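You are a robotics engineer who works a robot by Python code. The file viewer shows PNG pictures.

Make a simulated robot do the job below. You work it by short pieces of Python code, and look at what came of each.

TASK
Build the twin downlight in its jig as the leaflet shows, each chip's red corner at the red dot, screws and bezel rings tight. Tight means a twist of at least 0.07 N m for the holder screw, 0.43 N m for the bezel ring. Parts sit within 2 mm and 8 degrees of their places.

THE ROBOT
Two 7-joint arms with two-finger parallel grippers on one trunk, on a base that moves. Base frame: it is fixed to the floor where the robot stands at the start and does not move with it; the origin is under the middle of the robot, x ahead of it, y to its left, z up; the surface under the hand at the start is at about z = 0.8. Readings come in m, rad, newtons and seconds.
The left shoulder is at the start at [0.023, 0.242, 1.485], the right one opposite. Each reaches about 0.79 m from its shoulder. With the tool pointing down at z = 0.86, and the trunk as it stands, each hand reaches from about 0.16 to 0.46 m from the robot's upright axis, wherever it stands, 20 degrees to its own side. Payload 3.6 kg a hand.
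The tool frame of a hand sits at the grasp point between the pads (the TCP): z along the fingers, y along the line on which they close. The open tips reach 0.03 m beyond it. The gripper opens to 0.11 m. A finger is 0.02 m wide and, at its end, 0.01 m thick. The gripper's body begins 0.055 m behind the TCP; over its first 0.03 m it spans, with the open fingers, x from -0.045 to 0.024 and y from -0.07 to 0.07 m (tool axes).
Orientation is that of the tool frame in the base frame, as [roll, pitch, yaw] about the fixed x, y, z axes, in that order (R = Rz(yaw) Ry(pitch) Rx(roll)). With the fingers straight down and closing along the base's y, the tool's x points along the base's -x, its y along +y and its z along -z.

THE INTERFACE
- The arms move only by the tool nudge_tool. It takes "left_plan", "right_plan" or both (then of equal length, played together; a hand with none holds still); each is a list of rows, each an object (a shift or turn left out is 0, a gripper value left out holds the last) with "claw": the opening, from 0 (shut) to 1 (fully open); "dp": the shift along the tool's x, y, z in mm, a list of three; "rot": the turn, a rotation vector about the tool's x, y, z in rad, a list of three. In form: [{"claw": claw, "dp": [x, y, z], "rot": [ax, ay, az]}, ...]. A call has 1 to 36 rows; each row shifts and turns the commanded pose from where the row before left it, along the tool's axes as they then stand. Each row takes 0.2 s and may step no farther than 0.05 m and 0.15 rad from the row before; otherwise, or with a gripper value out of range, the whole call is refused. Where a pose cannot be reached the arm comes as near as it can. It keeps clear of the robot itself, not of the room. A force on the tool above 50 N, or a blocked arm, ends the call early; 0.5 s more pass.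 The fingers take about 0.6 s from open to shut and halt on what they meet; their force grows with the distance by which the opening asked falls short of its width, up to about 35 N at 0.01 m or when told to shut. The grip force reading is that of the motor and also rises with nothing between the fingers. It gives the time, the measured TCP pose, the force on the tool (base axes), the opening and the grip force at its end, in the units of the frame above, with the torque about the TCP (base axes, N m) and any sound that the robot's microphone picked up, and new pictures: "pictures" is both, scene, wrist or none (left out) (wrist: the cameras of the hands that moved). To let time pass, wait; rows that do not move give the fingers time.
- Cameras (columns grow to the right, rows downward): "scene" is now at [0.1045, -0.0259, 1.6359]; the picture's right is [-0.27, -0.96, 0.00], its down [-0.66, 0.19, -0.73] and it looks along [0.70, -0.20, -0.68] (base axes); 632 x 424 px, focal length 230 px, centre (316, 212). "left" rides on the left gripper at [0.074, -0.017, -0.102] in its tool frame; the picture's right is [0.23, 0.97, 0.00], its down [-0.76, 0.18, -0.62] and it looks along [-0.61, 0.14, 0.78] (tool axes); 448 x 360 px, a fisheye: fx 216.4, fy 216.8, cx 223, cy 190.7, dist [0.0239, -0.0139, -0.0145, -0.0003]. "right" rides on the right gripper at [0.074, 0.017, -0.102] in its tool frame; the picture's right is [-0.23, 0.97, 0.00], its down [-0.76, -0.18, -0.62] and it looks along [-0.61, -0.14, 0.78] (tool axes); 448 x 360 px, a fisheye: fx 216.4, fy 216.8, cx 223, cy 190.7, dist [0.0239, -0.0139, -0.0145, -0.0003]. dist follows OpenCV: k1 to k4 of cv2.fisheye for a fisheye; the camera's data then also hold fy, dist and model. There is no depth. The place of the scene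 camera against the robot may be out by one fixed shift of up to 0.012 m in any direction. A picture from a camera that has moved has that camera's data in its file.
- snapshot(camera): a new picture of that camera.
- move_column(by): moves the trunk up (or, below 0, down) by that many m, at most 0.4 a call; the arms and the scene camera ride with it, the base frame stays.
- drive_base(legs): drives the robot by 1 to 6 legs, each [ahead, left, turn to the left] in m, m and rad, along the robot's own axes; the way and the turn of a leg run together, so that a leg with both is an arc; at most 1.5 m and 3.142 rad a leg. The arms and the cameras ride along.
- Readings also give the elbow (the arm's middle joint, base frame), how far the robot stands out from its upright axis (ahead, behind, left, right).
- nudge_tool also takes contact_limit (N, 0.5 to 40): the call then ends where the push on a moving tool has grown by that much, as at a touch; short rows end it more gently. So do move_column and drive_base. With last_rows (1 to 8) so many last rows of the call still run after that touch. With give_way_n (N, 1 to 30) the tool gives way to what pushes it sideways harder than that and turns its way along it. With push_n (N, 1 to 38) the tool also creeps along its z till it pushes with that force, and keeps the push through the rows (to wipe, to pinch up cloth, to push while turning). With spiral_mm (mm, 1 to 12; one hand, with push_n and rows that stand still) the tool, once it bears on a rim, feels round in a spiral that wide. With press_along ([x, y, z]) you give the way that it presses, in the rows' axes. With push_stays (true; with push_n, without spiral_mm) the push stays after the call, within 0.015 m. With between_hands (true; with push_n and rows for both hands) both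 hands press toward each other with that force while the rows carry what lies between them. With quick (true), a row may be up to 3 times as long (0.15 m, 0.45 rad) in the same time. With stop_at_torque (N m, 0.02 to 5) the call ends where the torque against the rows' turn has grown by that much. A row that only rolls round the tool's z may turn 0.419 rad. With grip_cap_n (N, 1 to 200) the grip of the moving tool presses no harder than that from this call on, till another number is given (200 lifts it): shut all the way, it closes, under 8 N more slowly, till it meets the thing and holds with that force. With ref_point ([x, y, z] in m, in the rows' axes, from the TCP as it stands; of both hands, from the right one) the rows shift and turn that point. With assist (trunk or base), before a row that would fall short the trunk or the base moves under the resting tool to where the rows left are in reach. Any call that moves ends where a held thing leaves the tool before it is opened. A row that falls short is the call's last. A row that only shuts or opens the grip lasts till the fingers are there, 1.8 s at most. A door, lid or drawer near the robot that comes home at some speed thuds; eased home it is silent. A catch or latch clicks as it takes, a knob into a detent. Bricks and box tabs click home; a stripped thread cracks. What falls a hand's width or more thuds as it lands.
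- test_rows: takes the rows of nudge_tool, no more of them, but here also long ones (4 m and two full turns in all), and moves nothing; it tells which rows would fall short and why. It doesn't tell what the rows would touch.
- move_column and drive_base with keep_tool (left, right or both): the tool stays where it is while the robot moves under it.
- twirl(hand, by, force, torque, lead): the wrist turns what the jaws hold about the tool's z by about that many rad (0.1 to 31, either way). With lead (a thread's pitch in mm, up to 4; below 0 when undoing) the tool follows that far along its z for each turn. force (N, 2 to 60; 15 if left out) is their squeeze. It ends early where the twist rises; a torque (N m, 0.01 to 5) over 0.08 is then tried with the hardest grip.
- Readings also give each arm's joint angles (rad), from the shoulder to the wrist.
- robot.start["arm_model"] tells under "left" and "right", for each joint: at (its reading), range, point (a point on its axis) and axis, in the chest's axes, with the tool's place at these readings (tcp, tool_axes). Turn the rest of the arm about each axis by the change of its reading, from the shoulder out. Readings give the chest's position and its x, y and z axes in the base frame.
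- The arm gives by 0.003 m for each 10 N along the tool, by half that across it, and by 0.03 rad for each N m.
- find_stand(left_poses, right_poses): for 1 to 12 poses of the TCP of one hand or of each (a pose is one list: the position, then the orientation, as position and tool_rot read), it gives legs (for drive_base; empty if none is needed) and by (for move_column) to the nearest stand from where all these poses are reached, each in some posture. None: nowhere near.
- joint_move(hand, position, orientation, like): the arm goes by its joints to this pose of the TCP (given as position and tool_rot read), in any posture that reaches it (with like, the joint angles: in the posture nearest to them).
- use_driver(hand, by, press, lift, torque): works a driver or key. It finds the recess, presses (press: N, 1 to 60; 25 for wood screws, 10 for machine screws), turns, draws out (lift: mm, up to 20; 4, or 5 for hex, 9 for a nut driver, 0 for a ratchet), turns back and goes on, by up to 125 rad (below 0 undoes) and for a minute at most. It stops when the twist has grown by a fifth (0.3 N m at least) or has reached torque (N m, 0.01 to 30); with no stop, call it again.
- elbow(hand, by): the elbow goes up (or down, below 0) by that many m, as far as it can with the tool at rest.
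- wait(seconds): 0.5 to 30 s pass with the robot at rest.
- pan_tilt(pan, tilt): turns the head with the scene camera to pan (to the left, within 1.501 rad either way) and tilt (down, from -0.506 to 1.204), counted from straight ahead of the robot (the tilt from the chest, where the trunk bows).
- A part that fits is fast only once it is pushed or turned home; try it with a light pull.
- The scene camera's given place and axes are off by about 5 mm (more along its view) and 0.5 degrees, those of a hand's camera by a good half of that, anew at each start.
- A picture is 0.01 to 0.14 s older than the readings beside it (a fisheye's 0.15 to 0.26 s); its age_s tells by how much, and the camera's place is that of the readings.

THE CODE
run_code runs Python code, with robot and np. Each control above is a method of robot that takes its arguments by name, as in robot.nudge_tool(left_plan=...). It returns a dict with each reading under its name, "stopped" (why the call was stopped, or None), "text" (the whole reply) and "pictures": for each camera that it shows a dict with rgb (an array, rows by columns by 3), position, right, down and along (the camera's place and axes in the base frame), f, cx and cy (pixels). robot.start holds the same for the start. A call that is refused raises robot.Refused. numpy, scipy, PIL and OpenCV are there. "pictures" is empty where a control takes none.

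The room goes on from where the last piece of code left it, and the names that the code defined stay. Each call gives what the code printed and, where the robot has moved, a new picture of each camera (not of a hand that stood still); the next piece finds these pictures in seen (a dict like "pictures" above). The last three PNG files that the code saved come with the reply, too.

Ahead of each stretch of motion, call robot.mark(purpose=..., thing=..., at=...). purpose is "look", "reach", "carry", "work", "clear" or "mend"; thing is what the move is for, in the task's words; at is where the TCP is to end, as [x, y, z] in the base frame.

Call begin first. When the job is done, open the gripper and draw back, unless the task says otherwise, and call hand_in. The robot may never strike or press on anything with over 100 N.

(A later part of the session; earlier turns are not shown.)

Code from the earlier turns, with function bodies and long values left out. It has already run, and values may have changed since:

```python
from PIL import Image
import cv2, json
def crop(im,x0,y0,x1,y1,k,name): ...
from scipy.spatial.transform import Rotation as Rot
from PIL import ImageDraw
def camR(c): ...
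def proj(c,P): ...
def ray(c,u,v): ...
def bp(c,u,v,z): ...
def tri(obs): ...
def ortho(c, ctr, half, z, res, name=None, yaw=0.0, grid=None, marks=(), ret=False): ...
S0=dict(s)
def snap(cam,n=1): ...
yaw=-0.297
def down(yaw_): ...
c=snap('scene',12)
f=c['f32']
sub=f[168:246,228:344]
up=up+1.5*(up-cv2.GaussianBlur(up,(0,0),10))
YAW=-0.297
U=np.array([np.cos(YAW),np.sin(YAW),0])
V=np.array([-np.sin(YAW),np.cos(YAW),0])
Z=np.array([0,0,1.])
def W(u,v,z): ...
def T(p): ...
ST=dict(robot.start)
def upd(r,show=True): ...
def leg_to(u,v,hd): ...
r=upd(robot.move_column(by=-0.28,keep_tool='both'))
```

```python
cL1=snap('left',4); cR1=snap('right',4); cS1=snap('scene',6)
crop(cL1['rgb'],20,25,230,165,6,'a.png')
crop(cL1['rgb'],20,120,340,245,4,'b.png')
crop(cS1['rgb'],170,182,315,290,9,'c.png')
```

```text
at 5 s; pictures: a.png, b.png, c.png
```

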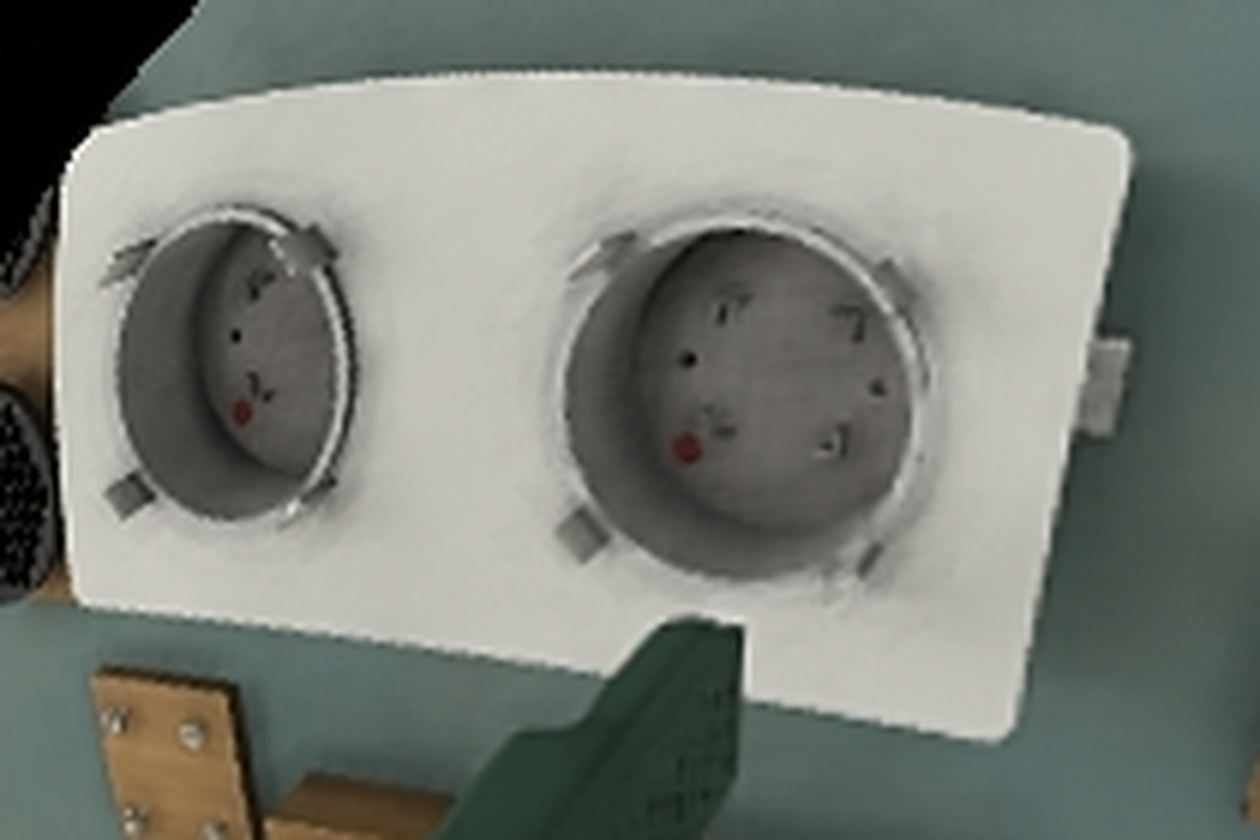

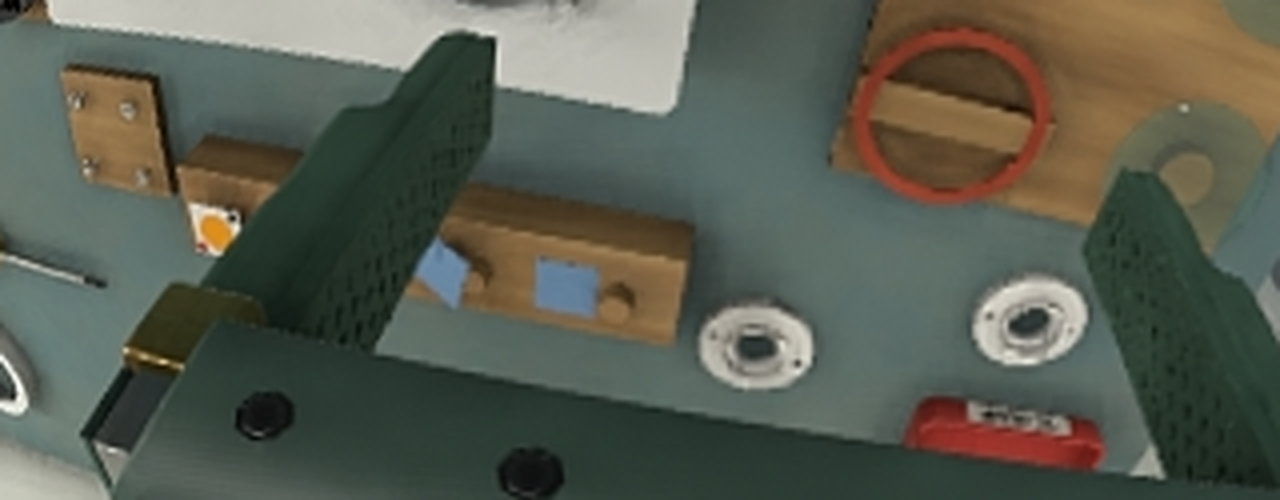

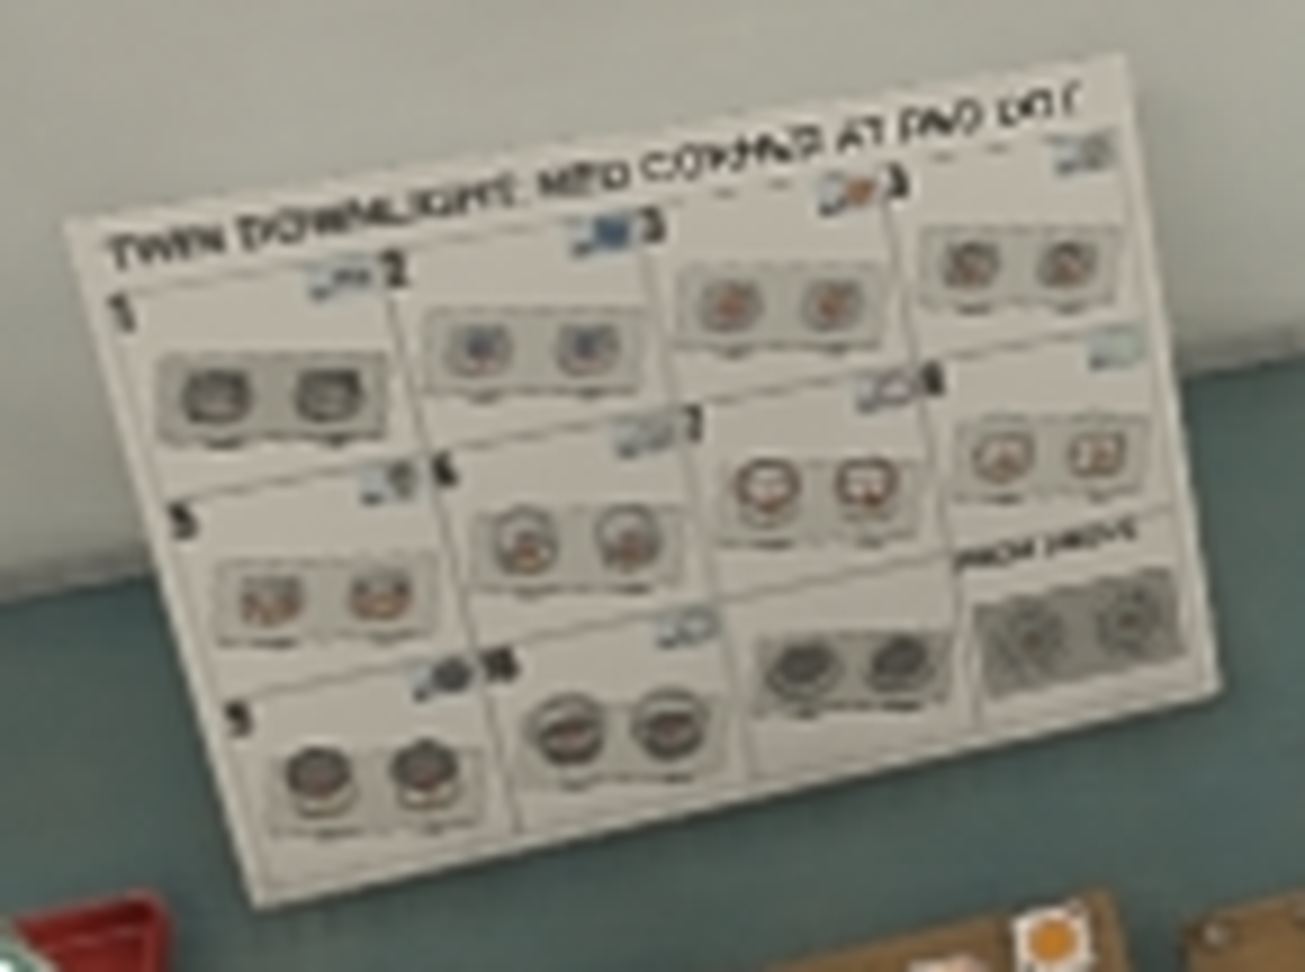

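```python
AM=robot.start['arm_model']
def fk(h,q,full=False):
    m=AM[h]; R=np.eye(3); t=np.zeros(3); pts=[]; axs=[]
    for i in range(7):
        a=np.array(m['axis'][i]); a=a/np.linalg.norm(a); p=np.array(m['point'][i])
        pts.append(R@p+t); axs.append(R@a)
        Ri=Rot.from_rotvec(a*(q[i]-m['at'][i])).as_matrix()
        t=R@(p-Ri@p)+t; R=R@Ri
    P=R@np.array(m['tcp'])+t; Rt=R@np.array(m['tool_axes']).T
    return (P,Rt,np.array(pts),np.array(axs)) if full else (P,Rt)
def chest(): return np.array(ST['chest position']),np.array(ST['chest axes']).T
def pose(h): return np.array(ST[h+'_position']),Rot.from_euler('xyz',ST[h+'_tool_rot']).as_matrix()
for h in('left','right'):
    P,R=fk(h,ST[h+'_joint angles']); cp,cR=chest(); print(cR@P+cp,ST[h+'_position'],Rot.from_matrix(cR@R).as_euler('xyz'))
    P,R,pts,axs=fk(h,np.zeros(7),True); print(np.round(pts,3),np.round(axs,2),P,np.round(R,2))
# test what limits raising the tool relative to the chest
for dz in (30,60,100,150,200,280):
    print(dz,robot.test_rows(left_plan=[{'dp':[0,0,-dz]}])['text'])
    print(dz,robot.test_rows(right_plan=[{'dp':[0,0,-dz]}])['text'])
ortho(cL1,W(0.58,0.2,0),(0.22,0.36),0.80,0.0005,'a.png',yaw=YAW)
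ortho(cS1,W(0.65,-0.05,0),(0.32,0.6),0.80,0.0008,'b.png',yaw=YAW)
ortho(cR1,W(0.65,-0.4,0),(0.35,0.6),0.80,0.0008,'c.png',yaw=YAW)
```

```text
[0.54488741 0.11597131 1.01805413] [0.547, 0.1171, 1.0183] [3.14068992e+00 7.53349835e-04 2.85691253e+00]
[[ 0.02   0.174  0.   ]
 [ 0.02   0.242  0.   ]
 [ 0.02   0.242 -0.093]
 [ 0.049  0.242 -0.312]
 [ 0.02   0.242 -0.404]
 [ 0.02   0.242 -0.6  ]
 [ 0.02   0.242 -0.655]] [[ 0.   -1.    0.  ]
 [ 1.   -0.    0.  ]
 [-0.    0.    1.  ]
 [-0.   -1.    0.  ]
 [-0.    0.    1.  ]
 [-0.   -0.87  0.5 ]
 [-0.    0.    1.  ]] [ 0.01968753  0.2416792  -0.78988235] [[-1.  0.  0.]
 [ 0.  1. -0.]
 [-0. -0. -1.]]
[ 0.32796198 -0.5961052   1.12765339] [0.3291, -0.5942, 1.1274] [-3.14059145e+00  2.24290877e-04  2.85640467e+00]
[[ 0.02  -0.174  0.   ]
 [ 0.019 -0.241  0.   ]
 [ 0.02  -0.242 -0.093]
 [ 0.049 -0.242 -0.312]
 [ 0.02  -0.242 -0.404]
 [ 0.02  -0.241 -0.6  ]
 [ 0.02  -0.242 -0.655]] [[ 0.   -1.    0.  ]
 [-1.   -0.   -0.  ]
 [ 0.   -0.   -1.  ]
 [-0.   -1.    0.  ]
 [ 0.   -0.   -1.  ]
 [-0.   -0.87 -0.5 ]
 [ 0.    0.   -1.  ]] [ 0.01974623 -0.24150749 -0.78978366] [[-1.  0.  0.]
 [ 0.  1.  0.]
 [-0.  0. -1.]]
30 every row is in reach
30 every row is in reach
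60 every row is in reach
60 every row is in reach
100 every row is in reach
100 every row is in reach
150 every row is in reach
150 every row is in reach
200 every row is in reach
200 every row is in reach
280 every row is in reach
280 every row is in reach
at 5 s; pictures: scene, a.png, b.png, c.png
```

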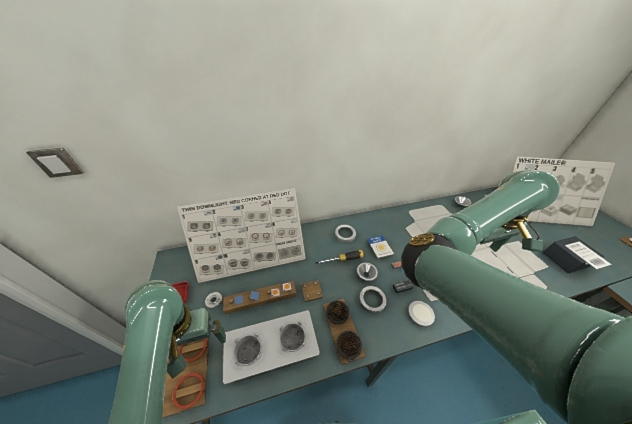

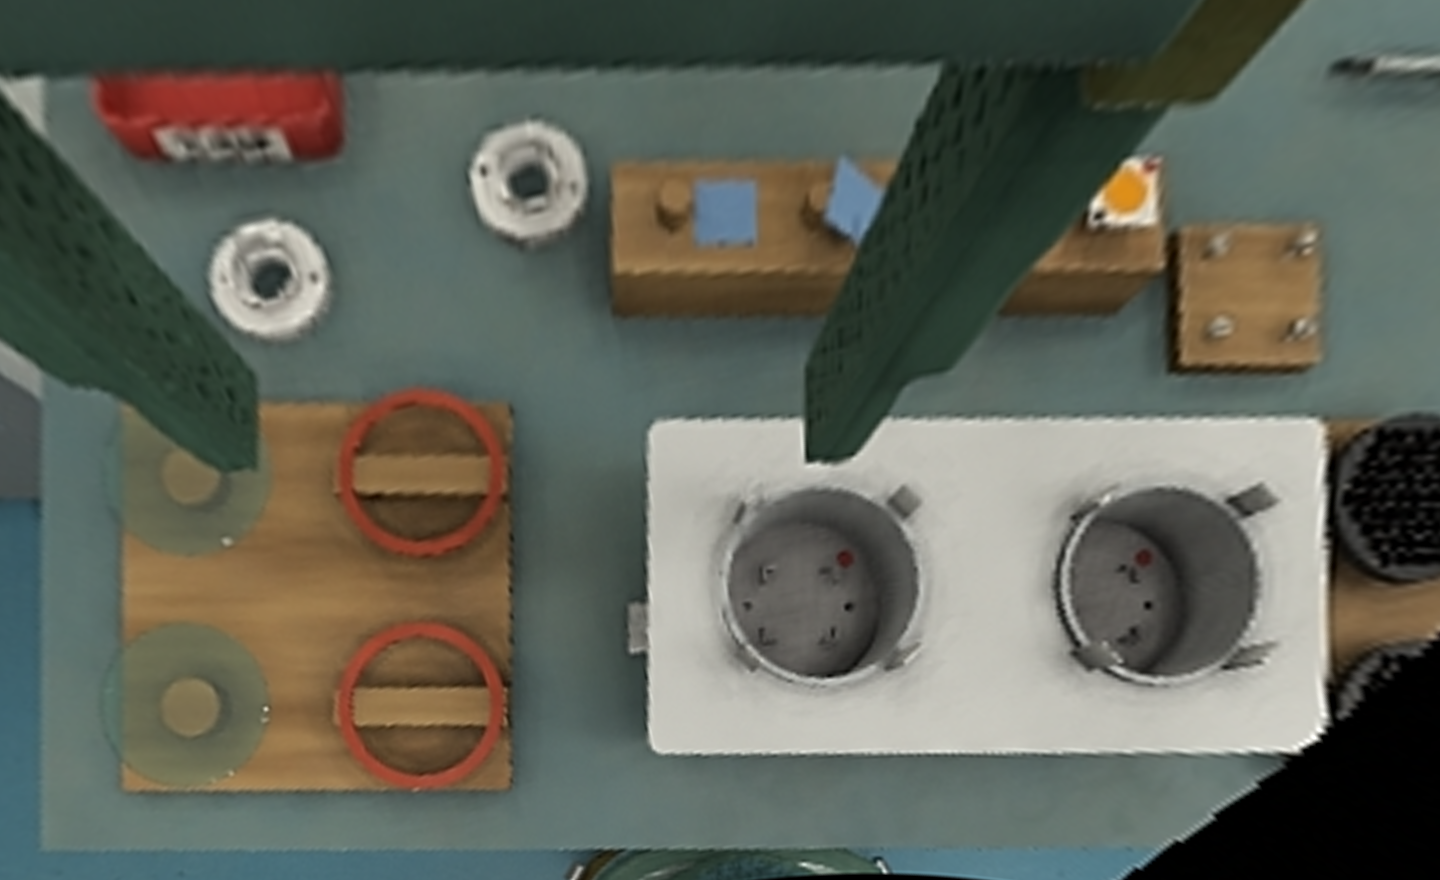

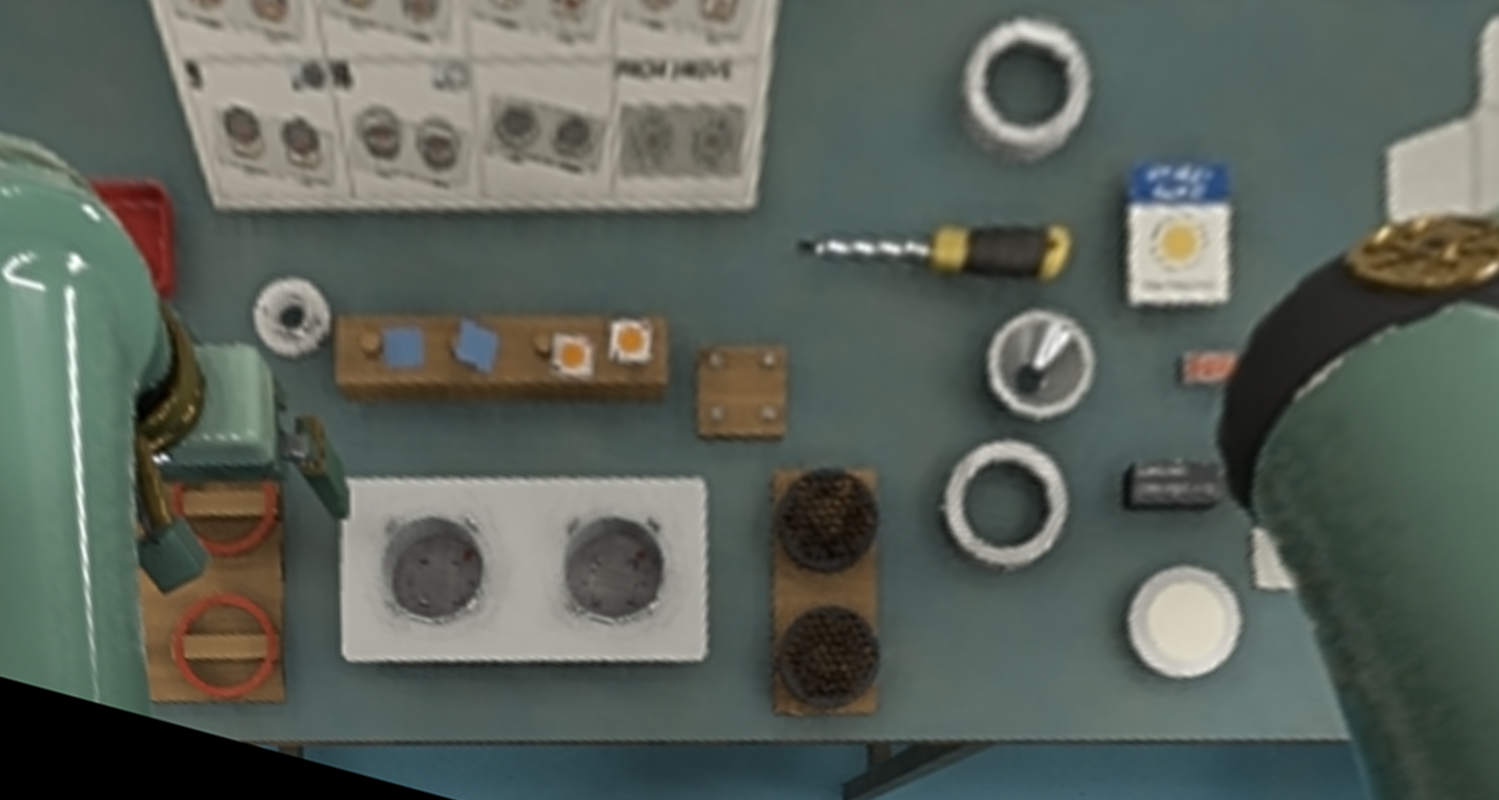

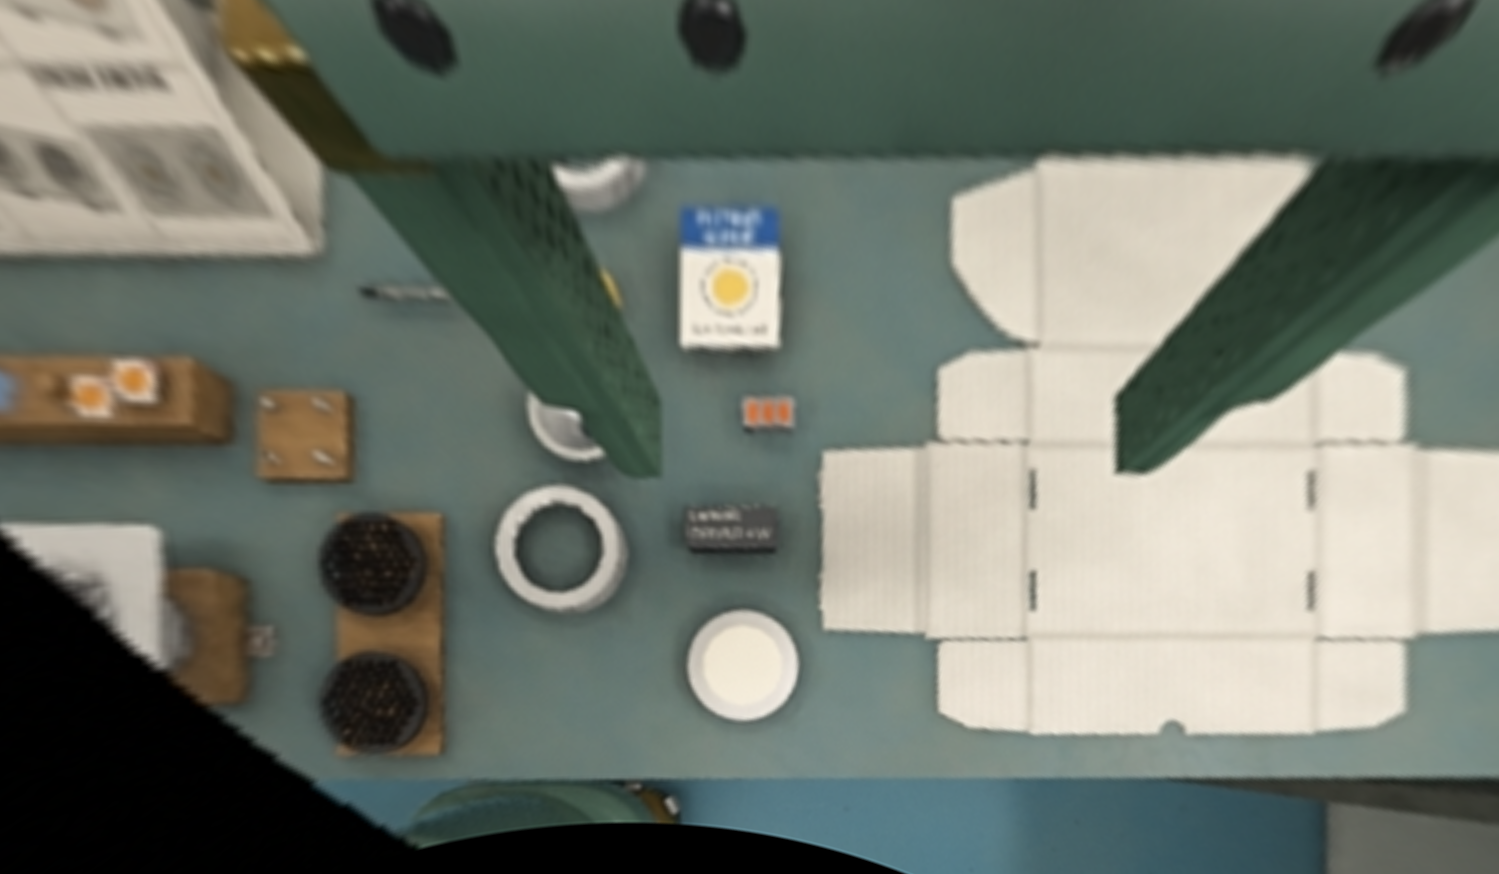

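```python
robot.mark(purpose='look',thing='jig and parts',at=ST['left_position'])
r=upd(robot.pan_tilt(pan=0.0,tilt=1.1),False)
cS2=snap('scene',6)
crop(cS2['rgb'],0,0,632,424,2,'a.png')
def oT(c,u,v,half,z,res,name=None,grid=0.02,marks=(),gain=1.0):
    # top view in table frame with labelled u (rows) and v (columns)
    hx,hy=(half,half) if np.isscalar(half) else half
    o=ortho(c,W(u,v,0),(hx,hy),z,res,yaw=YAW,ret=True)
    if gain!=1: o=np.clip(o.astype(float)*gain,0,255).astype(np.uint8)
    I=Image.fromarray(o); D=ImageDraw.Draw(I,'RGBA'); H,Wd=o.shape[:2]
    px=lambda a,b:((hy-(b-v))/res,(hx-(a-u))/res)
    if grid:
        for a in np.arange(np.ceil((u-hx)/grid),np.floor((u+hx)/grid)+1)*grid:
            y=px(a,v)[1]; D.line([0,y,Wd,y],fill=(255,255,0,45)); D.text((2,y),'%.3f'%a,fill=(255,255,0,255))
        for b in np.arange(np.ceil((v-hy)/grid),np.floor((v+hy)/grid)+1)*grid:
            x=px(u,b)[0]; D.line([x,0,x,H],fill=(255,255,0,45)); D.text((x+1,2),'%.3f'%b,fill=(255,255,0,255))
    for m in marks:
        x,y=px(m[0],m[1])
        if len(m)>2: r=m[2]/res; D.ellipse([x-r,y-r,x+r,y+r],outline=(0,255,0,200))
        D.line([x-5,y,x+5,y],fill=(0,255,0,255)); D.line([x,y-5,x,y+5],fill=(0,255,0,255))
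    if name: I.save(name)
    return I
def stack(ims,name,hor=True):
    if hor:
        I=Image.new('RGB',(sum(i.width for i in ims),max(i.height for i in ims))); x=0
        for i in ims: I.paste(i,(x,0)); x+=i.width
    else:
        I=Image.new('RGB',(max(i.width for i in ims),sum(i.height for i in ims))); x=0
        for i in ims: I.paste(i,(0,x)); x+=i.height
    if name: I.save(name)
    return I
stack([oT(c,0.66,0.12,(0.04,0.15),0.835,0.00022) for c in (cL1,cS2,S0['right'])],'b.png',False)
stack([oT(c,0.47,0.12,(0.07,0.15),0.875,0.0003) for c in (cL1,cS2)],'c.png',False)
```

```text
at 6 s; pictures: scene, a.png, b.png, c.png
```

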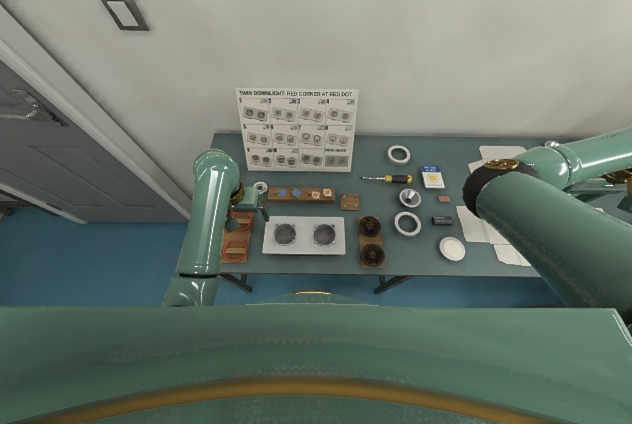

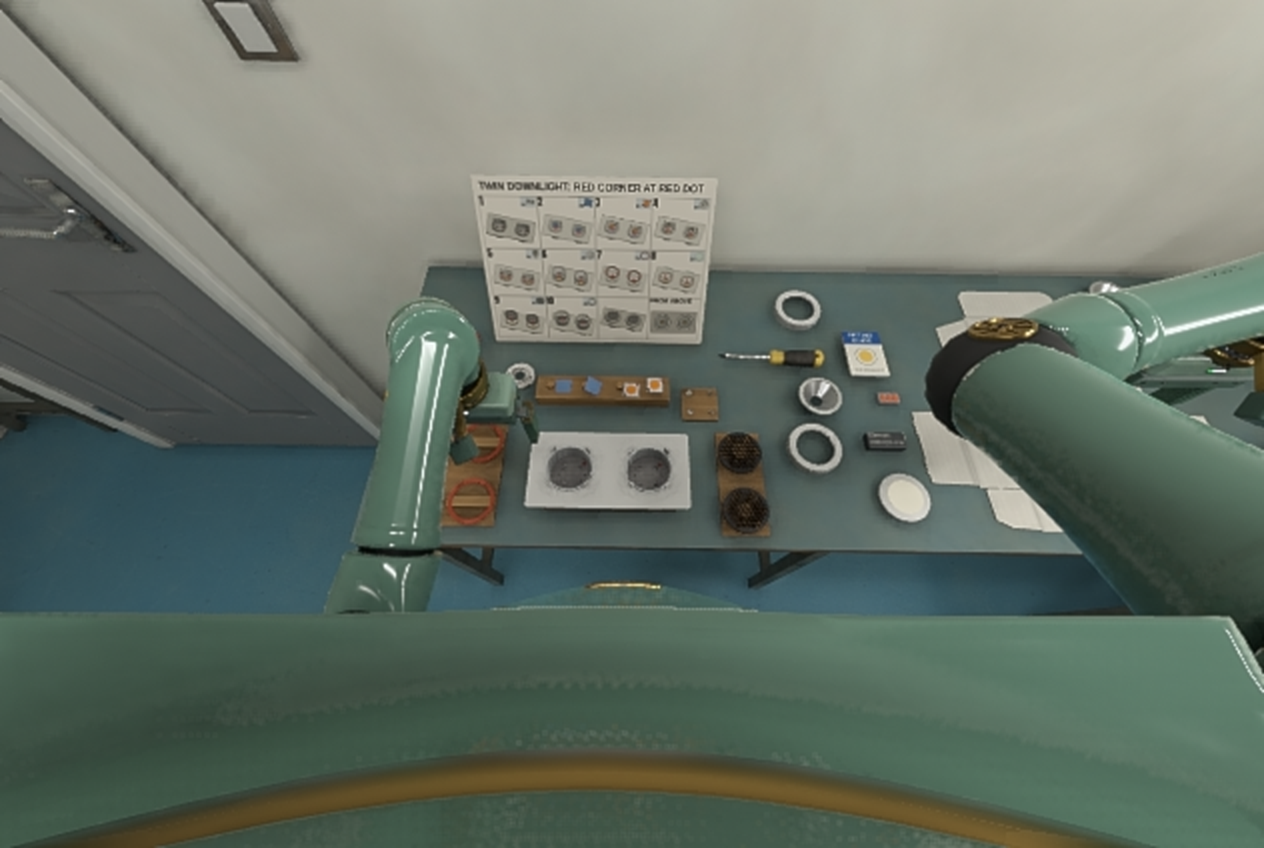

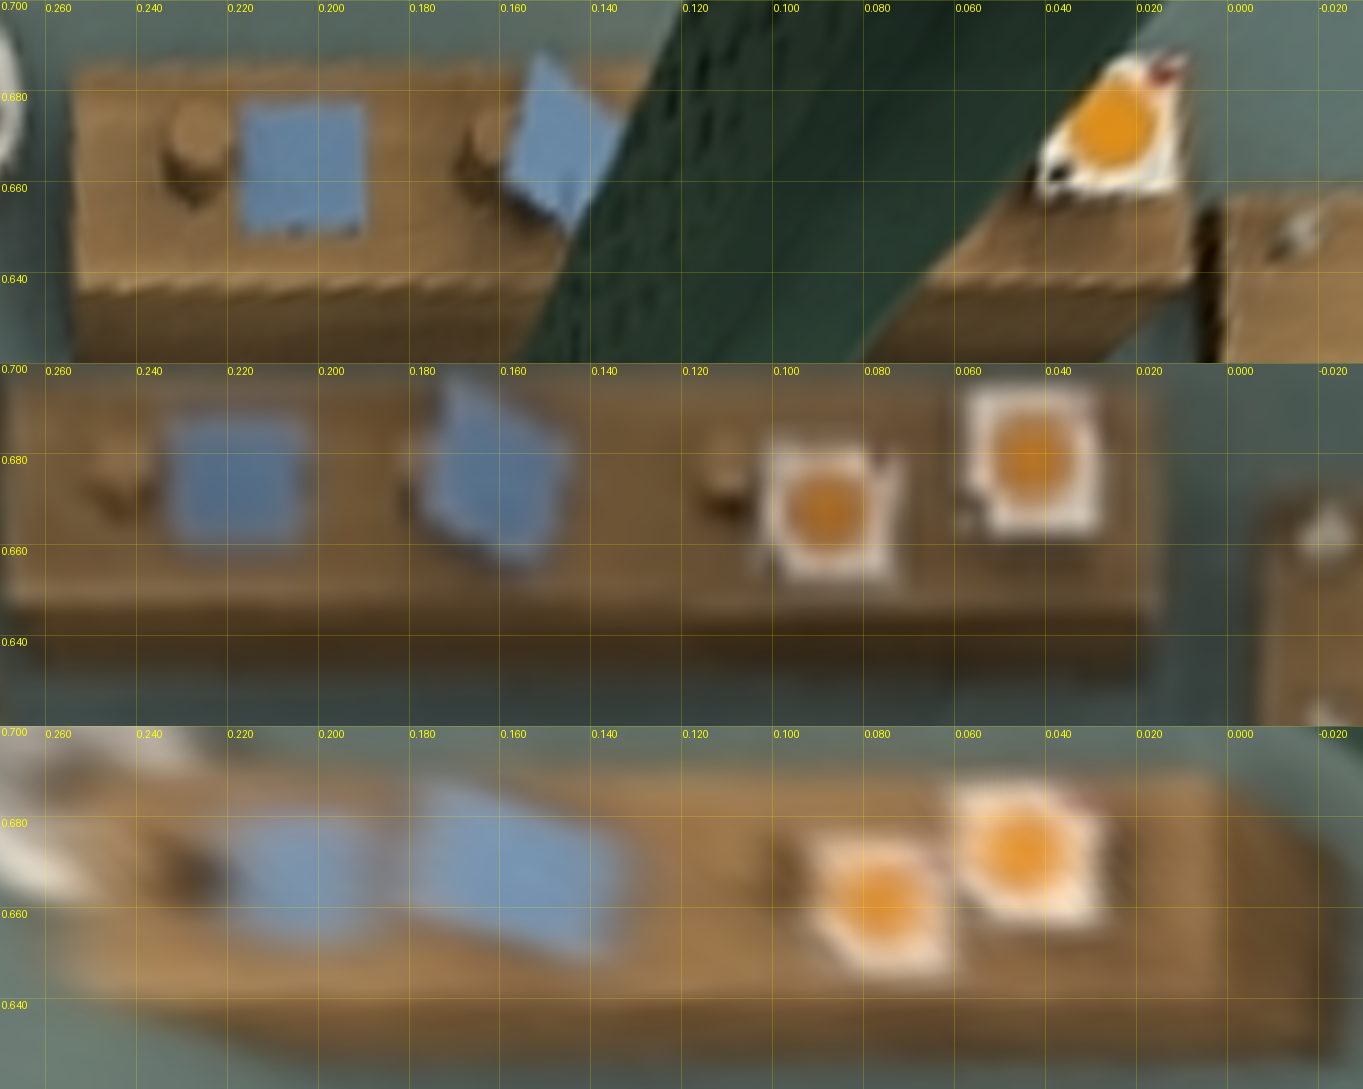

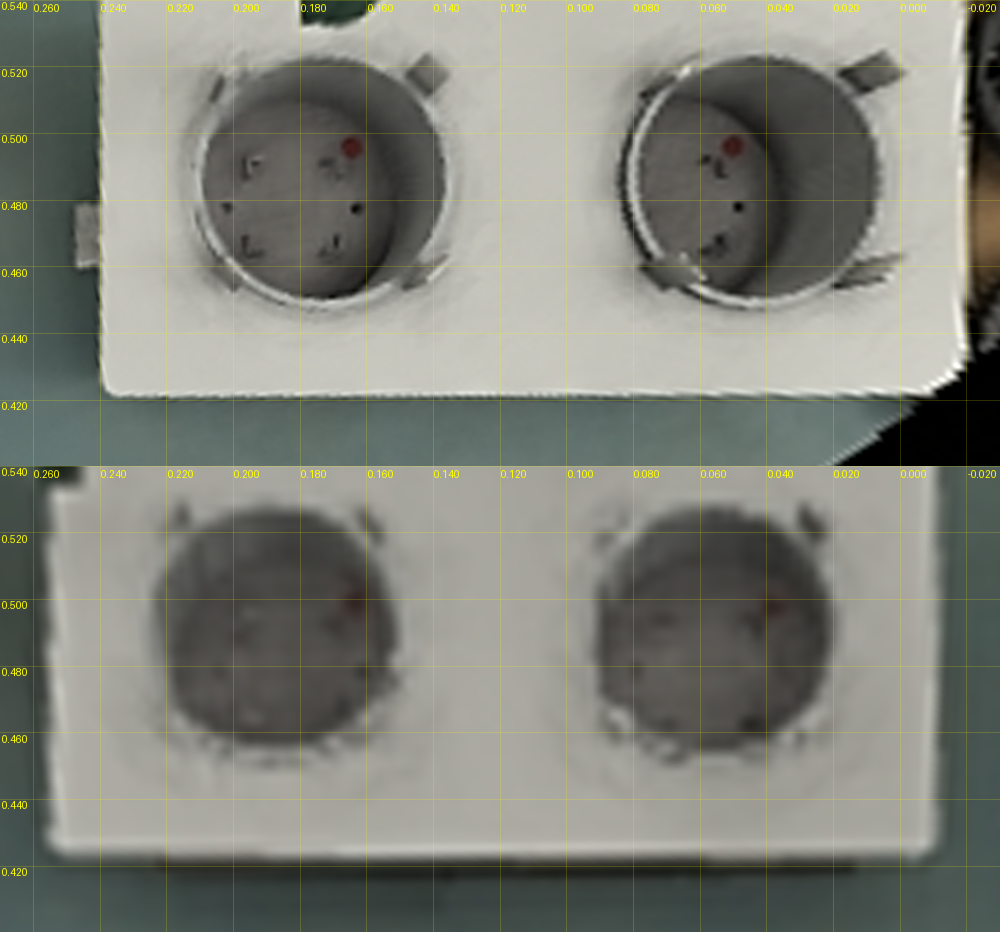

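```python
def rel(c,P,R): return R.T@(c['position']-P), R.T@camR(c)
for h,c,st in(('left',S0['left'],robot.start),('left',cL1,ST),('right',S0['right'],robot.start),('right',cR1,ST)):
    P=np.array(st[h+'_position']);R=Rot.from_euler('xyz',st[h+'_tool_rot']).as_matrix()
    t,Rc=rel(c,P,R); print(h,np.round(t,4),np.round(Rc.T,4).tolist())
def show_pts(c,pts,box,k,name=None):
    x0,y0,x1,y1=box
    I=Image.fromarray(c['rgb'][y0:y1,x0:x1]).resize(((x1-x0)*k,(y1-y0)*k),Image.BICUBIC); D=ImageDraw.Draw(I)
    for p in pts:
        u,v=proj(c,p); x=(u-x0+.5)*k; y=(v-y0+.5)*k
        D.line([x-4,y,x+4,y],fill=(255,0,255)); D.line([x,y-4,x,y+4],fill=(255,0,255))
    if name: I.save(name)
    return I
ims=[]
for h,c in(('left',cL1),('right',cR1)):
    P,R=pose(h)
    pts=[P+R@np.array([x,y,z]) for x in(-.01,.01) for y in(-.055,.055,-.065,.065) for z in (0.03,0.0,-0.03)]
    ims.append(show_pts(c,pts,(50,110,400,260),4))
stack(ims,'a.png',False)
```

```text
left [ 0.0725 -0.0164 -0.1016] [[0.2288, 0.9734, -0.0003], [-0.7605, 0.1785, -0.6243], [-0.6078, 0.1431, 0.7812]]
left [ 0.0748 -0.0184 -0.1018] [[0.2304, 0.973, 0.0002], [-0.7608, 0.1801, -0.6235], [-0.6068, 0.1435, 0.7818]]
right [ 0.0749  0.0182 -0.1042] [[-0.2275, 0.9737, 0.0003], [-0.7624, -0.178, -0.6221], [-0.6057, -0.1418, 0.783]]
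right [ 0.0736  0.0165 -0.1031] [[-0.2274, 0.9738, -0.0014], [-0.7617, -0.1788, -0.6226], [-0.6066, -0.1406, 0.7825]]
at 6 s; pictures: a.png
```

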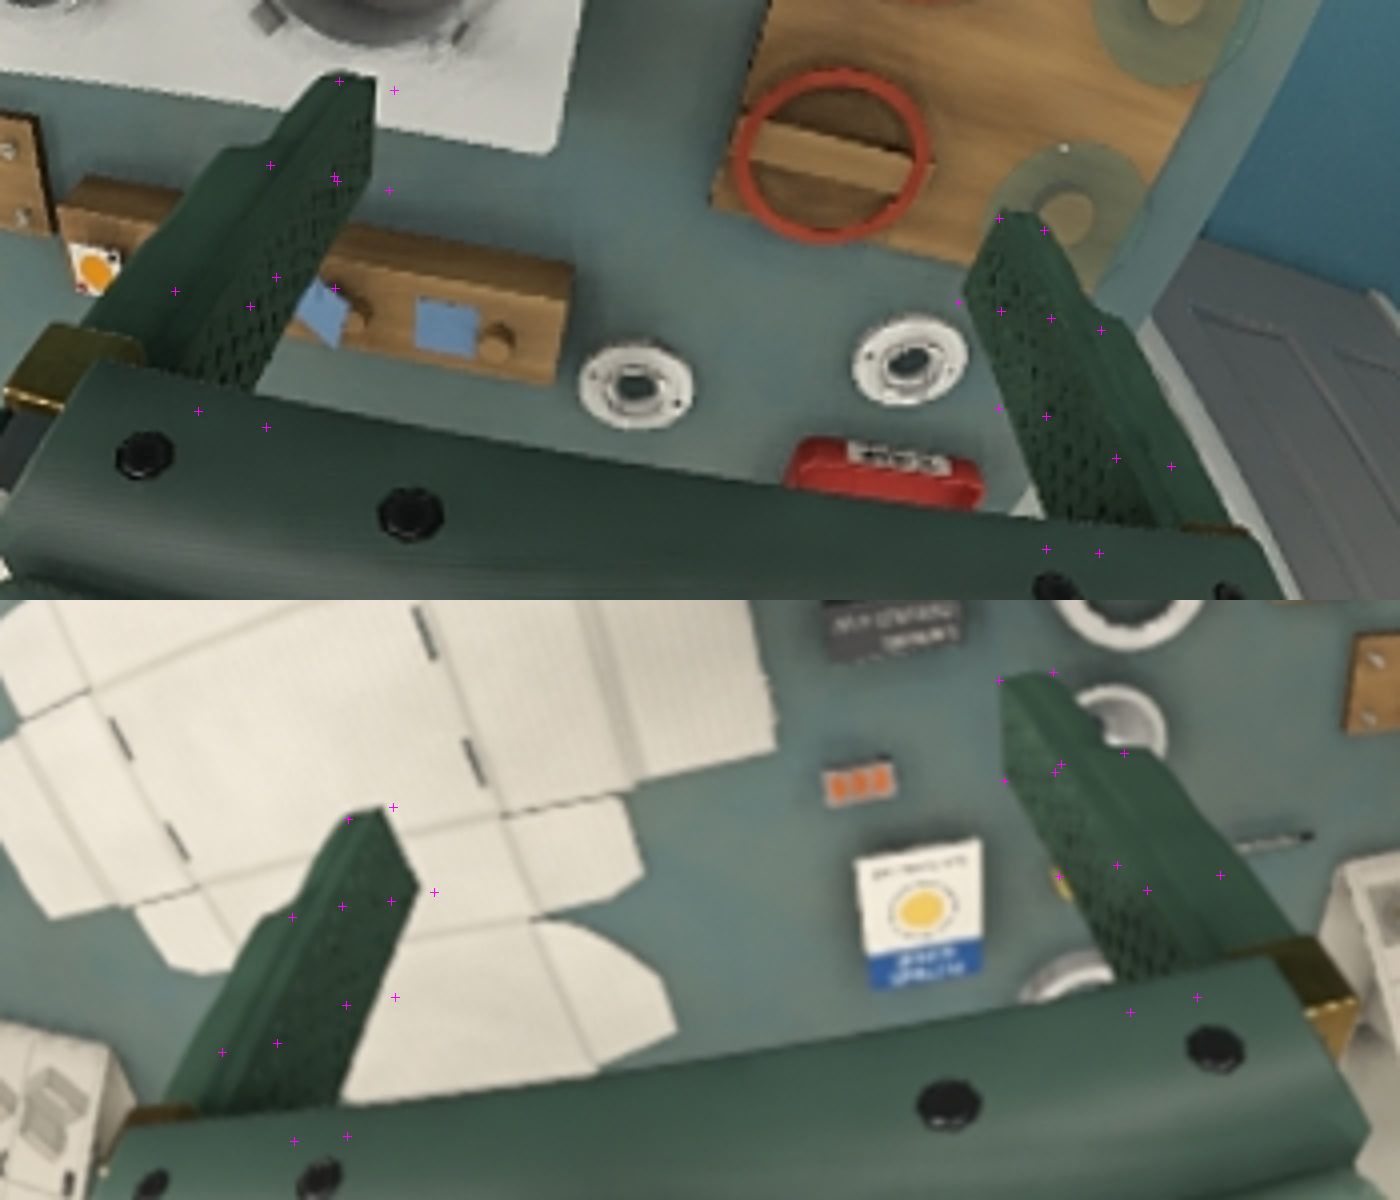

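```python
def dn(a=0.,tilt=None):
    # tool down, turned by a about the vertical from the bench's own heading
    return Rot.from_euler('xyz',[np.pi,0,np.pi+YAW+a]).as_matrix()
def eul(R): return [float(a) for a in Rot.from_matrix(R).as_euler('xyz')]
def PS(u,v,z,a=0.): return [float(x) for x in W(u,v,z)]+eul(dn(a))
for u in (0.74,0.78,0.82,0.86,0.9,0.94):
    print(u,robot.find_stand(left_poses=[PS(u,0.45,0.84)],right_poses=[PS(u,-0.25,0.84)])['text'].replace('\n',' '))
for u in (0.82,0.86,0.9,0.94,0.98):
    print(u,robot.find_stand(right_poses=[PS(u,-0.26,0.84)])['text'].replace('\n',' '))
print(robot.find_stand(left_poses=[PS(0.663,0.203,0.865,np.pi/2),PS(0.665,0.03,0.87,np.pi/2),PS(0.71,0.3,0.84),PS(0.66,0.43,0.84),PS(0.485,0.05,0.87),PS(0.485,0.18,0.97)])['text'])
print(cS2['position'],T(cS2['position']))
```

```text
0.74 legs: [] by: -0.5
0.78 legs: [] by: -0.5
0.82 legs: [[0.15, -0.15, 0.0]] by: -0.3
0.86 legs: None by: None
0.9 legs: None by: None
0.94 legs: None by: None
0.82 legs: [[0.15, -0.15, 0.0]] by: -0.3
0.86 legs: [[0.15, -0.15, 0.0], [0.0, 0.0, 0.262]] by: -0.3
0.9 legs: [[0.15, -0.15, 0.0], [0.0, 0.0, 0.524]] by: -0.3
0.94 legs: [[0.15, -0.15, 0.0], [0.0, 0.0, 0.524]] by: -0.3
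0.98 legs: [[0.15, -0.15, 0.0], [0.0, 0.0, 1.047]] by: -0.3
legs: []
by: -0.5
[0.2245 0.0139 1.5858] [0.21060323 0.07899201 1.5858    ]
at 6 s; pictures: scene
```

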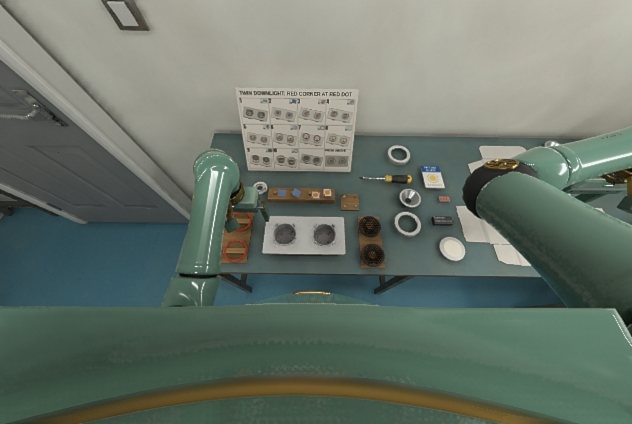

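```python
from scipy.optimize import least_squares
def ik(h,P,R,q0,cp=None,cR=None,elbz=None,wreg=0.003):
    if cp is None: cp,cR=chest()
    Pc=cR.T@(P-cp); Rc=cR.T@R; rg=np.array(AM[h]['range']); q0=np.clip(np.array(q0,float),rg[:,0]+1e-3,rg[:,1]-1e-3)
    def f(q):
        p,r,pts,_=fk(h,q,True)
        e=[*(p-Pc),*(0.3*Rot.from_matrix(r@Rc.T).as_rotvec()),*(wreg*(q-q0))]
        if elbz is not None: e.append(0.1*((cR@pts[3]+cp)[2]-elbz))
        return e
    s_=least_squares(f,q0,bounds=(rg[:,0],rg[:,1]))
    p,r,pts,_=fk(h,s_.x,True)
    return s_.x,np.linalg.norm(p-Pc),np.linalg.norm(Rot.from_matrix(r@Rc.T).as_rotvec()),T(cR@pts[3]+cp)
cp,cR=chest(); cp2=cp+W(0.075,0,-0.2)
for nm,(u,v,z) in dict(pad1=(0.663,0.203,0.865),chip2=(0.665,0.03,0.87),cupL=(0.485,0.18,0.87),cupR=(0.485,0.05,0.87),cupRh=(0.485,0.05,0.95),hold=(0.66,0.43,0.84)).items():
    for a in (np.pi/2,0,-np.pi/2):
        for ez in (0.95,1.1):
            q0=np.array(ST['left_joint angles']); q0[6]+=a
            q,e1,e2,el=ik('left',W(u,v,z),dn(a),q0,cp2,cR,ez)
            print(nm,round(a,2),np.round(q,2),round(e1,4),round(e2,3),np.round(el,2))
```

```text
pad1 1.57 [ 0.48 -0.14 -0.21  1.36  0.85 -2.35  2.68] 0.0003 0.001 [0.39 0.27 1.  ]
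pad1 1.57 [ 0.47 -0.4   0.13  1.36  0.38 -2.24  2.33] 0.0004 0.001 [0.38 0.2  1.02]
pad1 0 [ 0.48 -0.14 -0.21  1.36  0.85 -2.35  1.11] 0.0003 0.001 [0.39 0.27 1.  ]
pad1 0 [ 0.47 -0.4   0.13  1.36  0.38 -2.24  0.76] 0.0004 0.001 [0.38 0.2  1.02]
pad1 -1.57 [ 0.48 -0.14 -0.21  1.36  0.85 -2.35 -0.46] 0.0003 0.001 [0.39 0.27 1.  ]
pad1 -1.57 [ 0.47 -0.4   0.13  1.36  0.38 -2.25 -0.81] 0.0004 0.001 [0.38 0.2  1.02]
chip2 1.57 [ 0.69 -0.4  -0.44  0.89  0.68 -2.05  2.83] 0.0014 0.003 [0.42 0.19 1.06]
chip2 1.57 [ 0.82 -0.25 -0.82  0.87  1.08 -1.98  2.99] 0.0002 0.0 [0.45 0.22 1.07]
chip2 0 [ 0.69 -0.4  -0.44  0.89  0.68 -2.05  1.26] 0.0014 0.003 [0.42 0.19 1.06]
chip2 0 [ 0.82 -0.25 -0.82  0.87  1.08 -1.98  1.42] 0.0002 0.0 [0.45 0.22 1.07]
chip2 -1.57 [ 0.69 -0.4  -0.44  0.89  0.68 -2.05 -0.31] 0.0014 0.003 [0.42 0.19 1.06]
chip2 -1.57 [ 0.82 -0.25 -0.82  0.87  1.08 -1.98 -0.15] 0.0002 0.0 [0.45 0.22 1.07]
cupL 1.57 [-0.09 -0.25 -0.32  2.05  0.85 -2.7   2.88] 0.0001 0.0 [0.22 0.23 0.96]
cupL 1.57 [-0.14 -0.4  -0.23  2.05  0.56 -2.54  2.58] 0.0001 0.0 [0.21 0.19 0.98]
cupL 0 [-0.09 -0.25 -0.32  2.05  0.85 -2.7   1.31] 0.0001 0.0 [0.22 0.23 0.96]
cupL 0 [-0.14 -0.4  -0.23  2.05  0.56 -2.54  1.01] 0.0001 0.0 [0.21 0.19 0.98]
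cupL -1.57 [-0.09 -0.25 -0.32  2.05  0.85 -2.7  -0.26] 0.0001 0.0 [0.22 0.23 0.96]
cupL -1.57 [-0.14 -0.4  -0.23  2.05  0.56 -2.54 -0.56] 0.0001 0.0 [0.21 0.19 0.98]
cupR 1.57 [-0.02 -0.4  -0.57  1.76  0.61 -2.5   3.  ] 0.0016 0.005 [0.24 0.18 0.98]
cupR 1.57 [-0.02 -0.4  -0.57  1.76  0.61 -2.5   3.  ] 0.0016 0.005 [0.24 0.18 0.98]
cupR 0 [ 0.06 -0.31 -0.66  1.75  0.83 -2.6   1.65] 0.0001 0.0 [0.26 0.21 0.97]
cupR 0 [-0.01 -0.4  -0.58  1.75  0.63 -2.52  1.45] 0.0001 0.0 [0.24 0.18 0.98]
cupR -1.57 [ 0.06 -0.31 -0.66  1.75  0.83 -2.6   0.08] 0.0001 0.0 [0.26 0.21 0.97]
cupR -1.57 [-0.01 -0.4  -0.58  1.75  0.63 -2.52 -0.12] 0.0001 0.0 [0.24 0.18 0.98]
cupRh 1.57 [-0.07 -0.4  -0.61  1.98  0.66 -2.63  3.  ] 0.0365 0.123 [0.22 0.18 0.98]
cupRh 1.57 [-0.07 -0.4  -0.61  1.98  0.66 -2.63  3.  ] 0.0364 0.123 [0.22 0.18 0.98]
cupRh 0 [ 0.02 -0.4  -0.64  1.91  0.93 -2.86  1.77] 0.0248 0.075 [0.25 0.18 0.98]
cupRh 0 [ 0.02 -0.4  -0.64  1.91  0.93 -2.86  1.77] 0.0248 0.075 [0.25 0.18 0.98]
cupRh -1.57 [ 0.02 -0.4  -0.64  1.91  0.93 -2.86  0.2 ] 0.0248 0.075 [0.25 0.18 0.98]
cupRh -1.57 [ 0.02 -0.4  -0.64  1.91  0.93 -2.86  0.2 ] 0.0248 0.075 [0.25 0.18 0.98]
hold 1.57 [ 0.46  0.13  0.18  1.32  0.83 -2.23  2.15] 0.0003 0.001 [0.38 0.37 1.  ]
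hold 1.57 [ 0.69  0.73 -0.86  1.32  1.5  -1.73  2.48] 0.0001 0.0 [0.39 0.51 1.08]
hold 0 [ 0.46  0.13  0.18  1.32  0.83 -2.23  0.58] 0.0003 0.001 [0.38 0.37 1.  ]
hold 0 [ 0.69  0.73 -0.86  1.32  1.5  -1.73  0.91] 0.0001 0.0 [0.39 0.51 1.08]
hold -1.57 [ 0.46  0.13  0.18  1.32  0.83 -2.23 -0.99] 0.0003 0.001 [0.38 0.37 1.  ]
hold -1.57 [ 0.69  0.73 -0.86  1.32  1.5  -1.73 -0.66] 0.0001 0.0 [0.39 0.51 1.08]
at 6 s; pictures: none, as the robot has not moved
```

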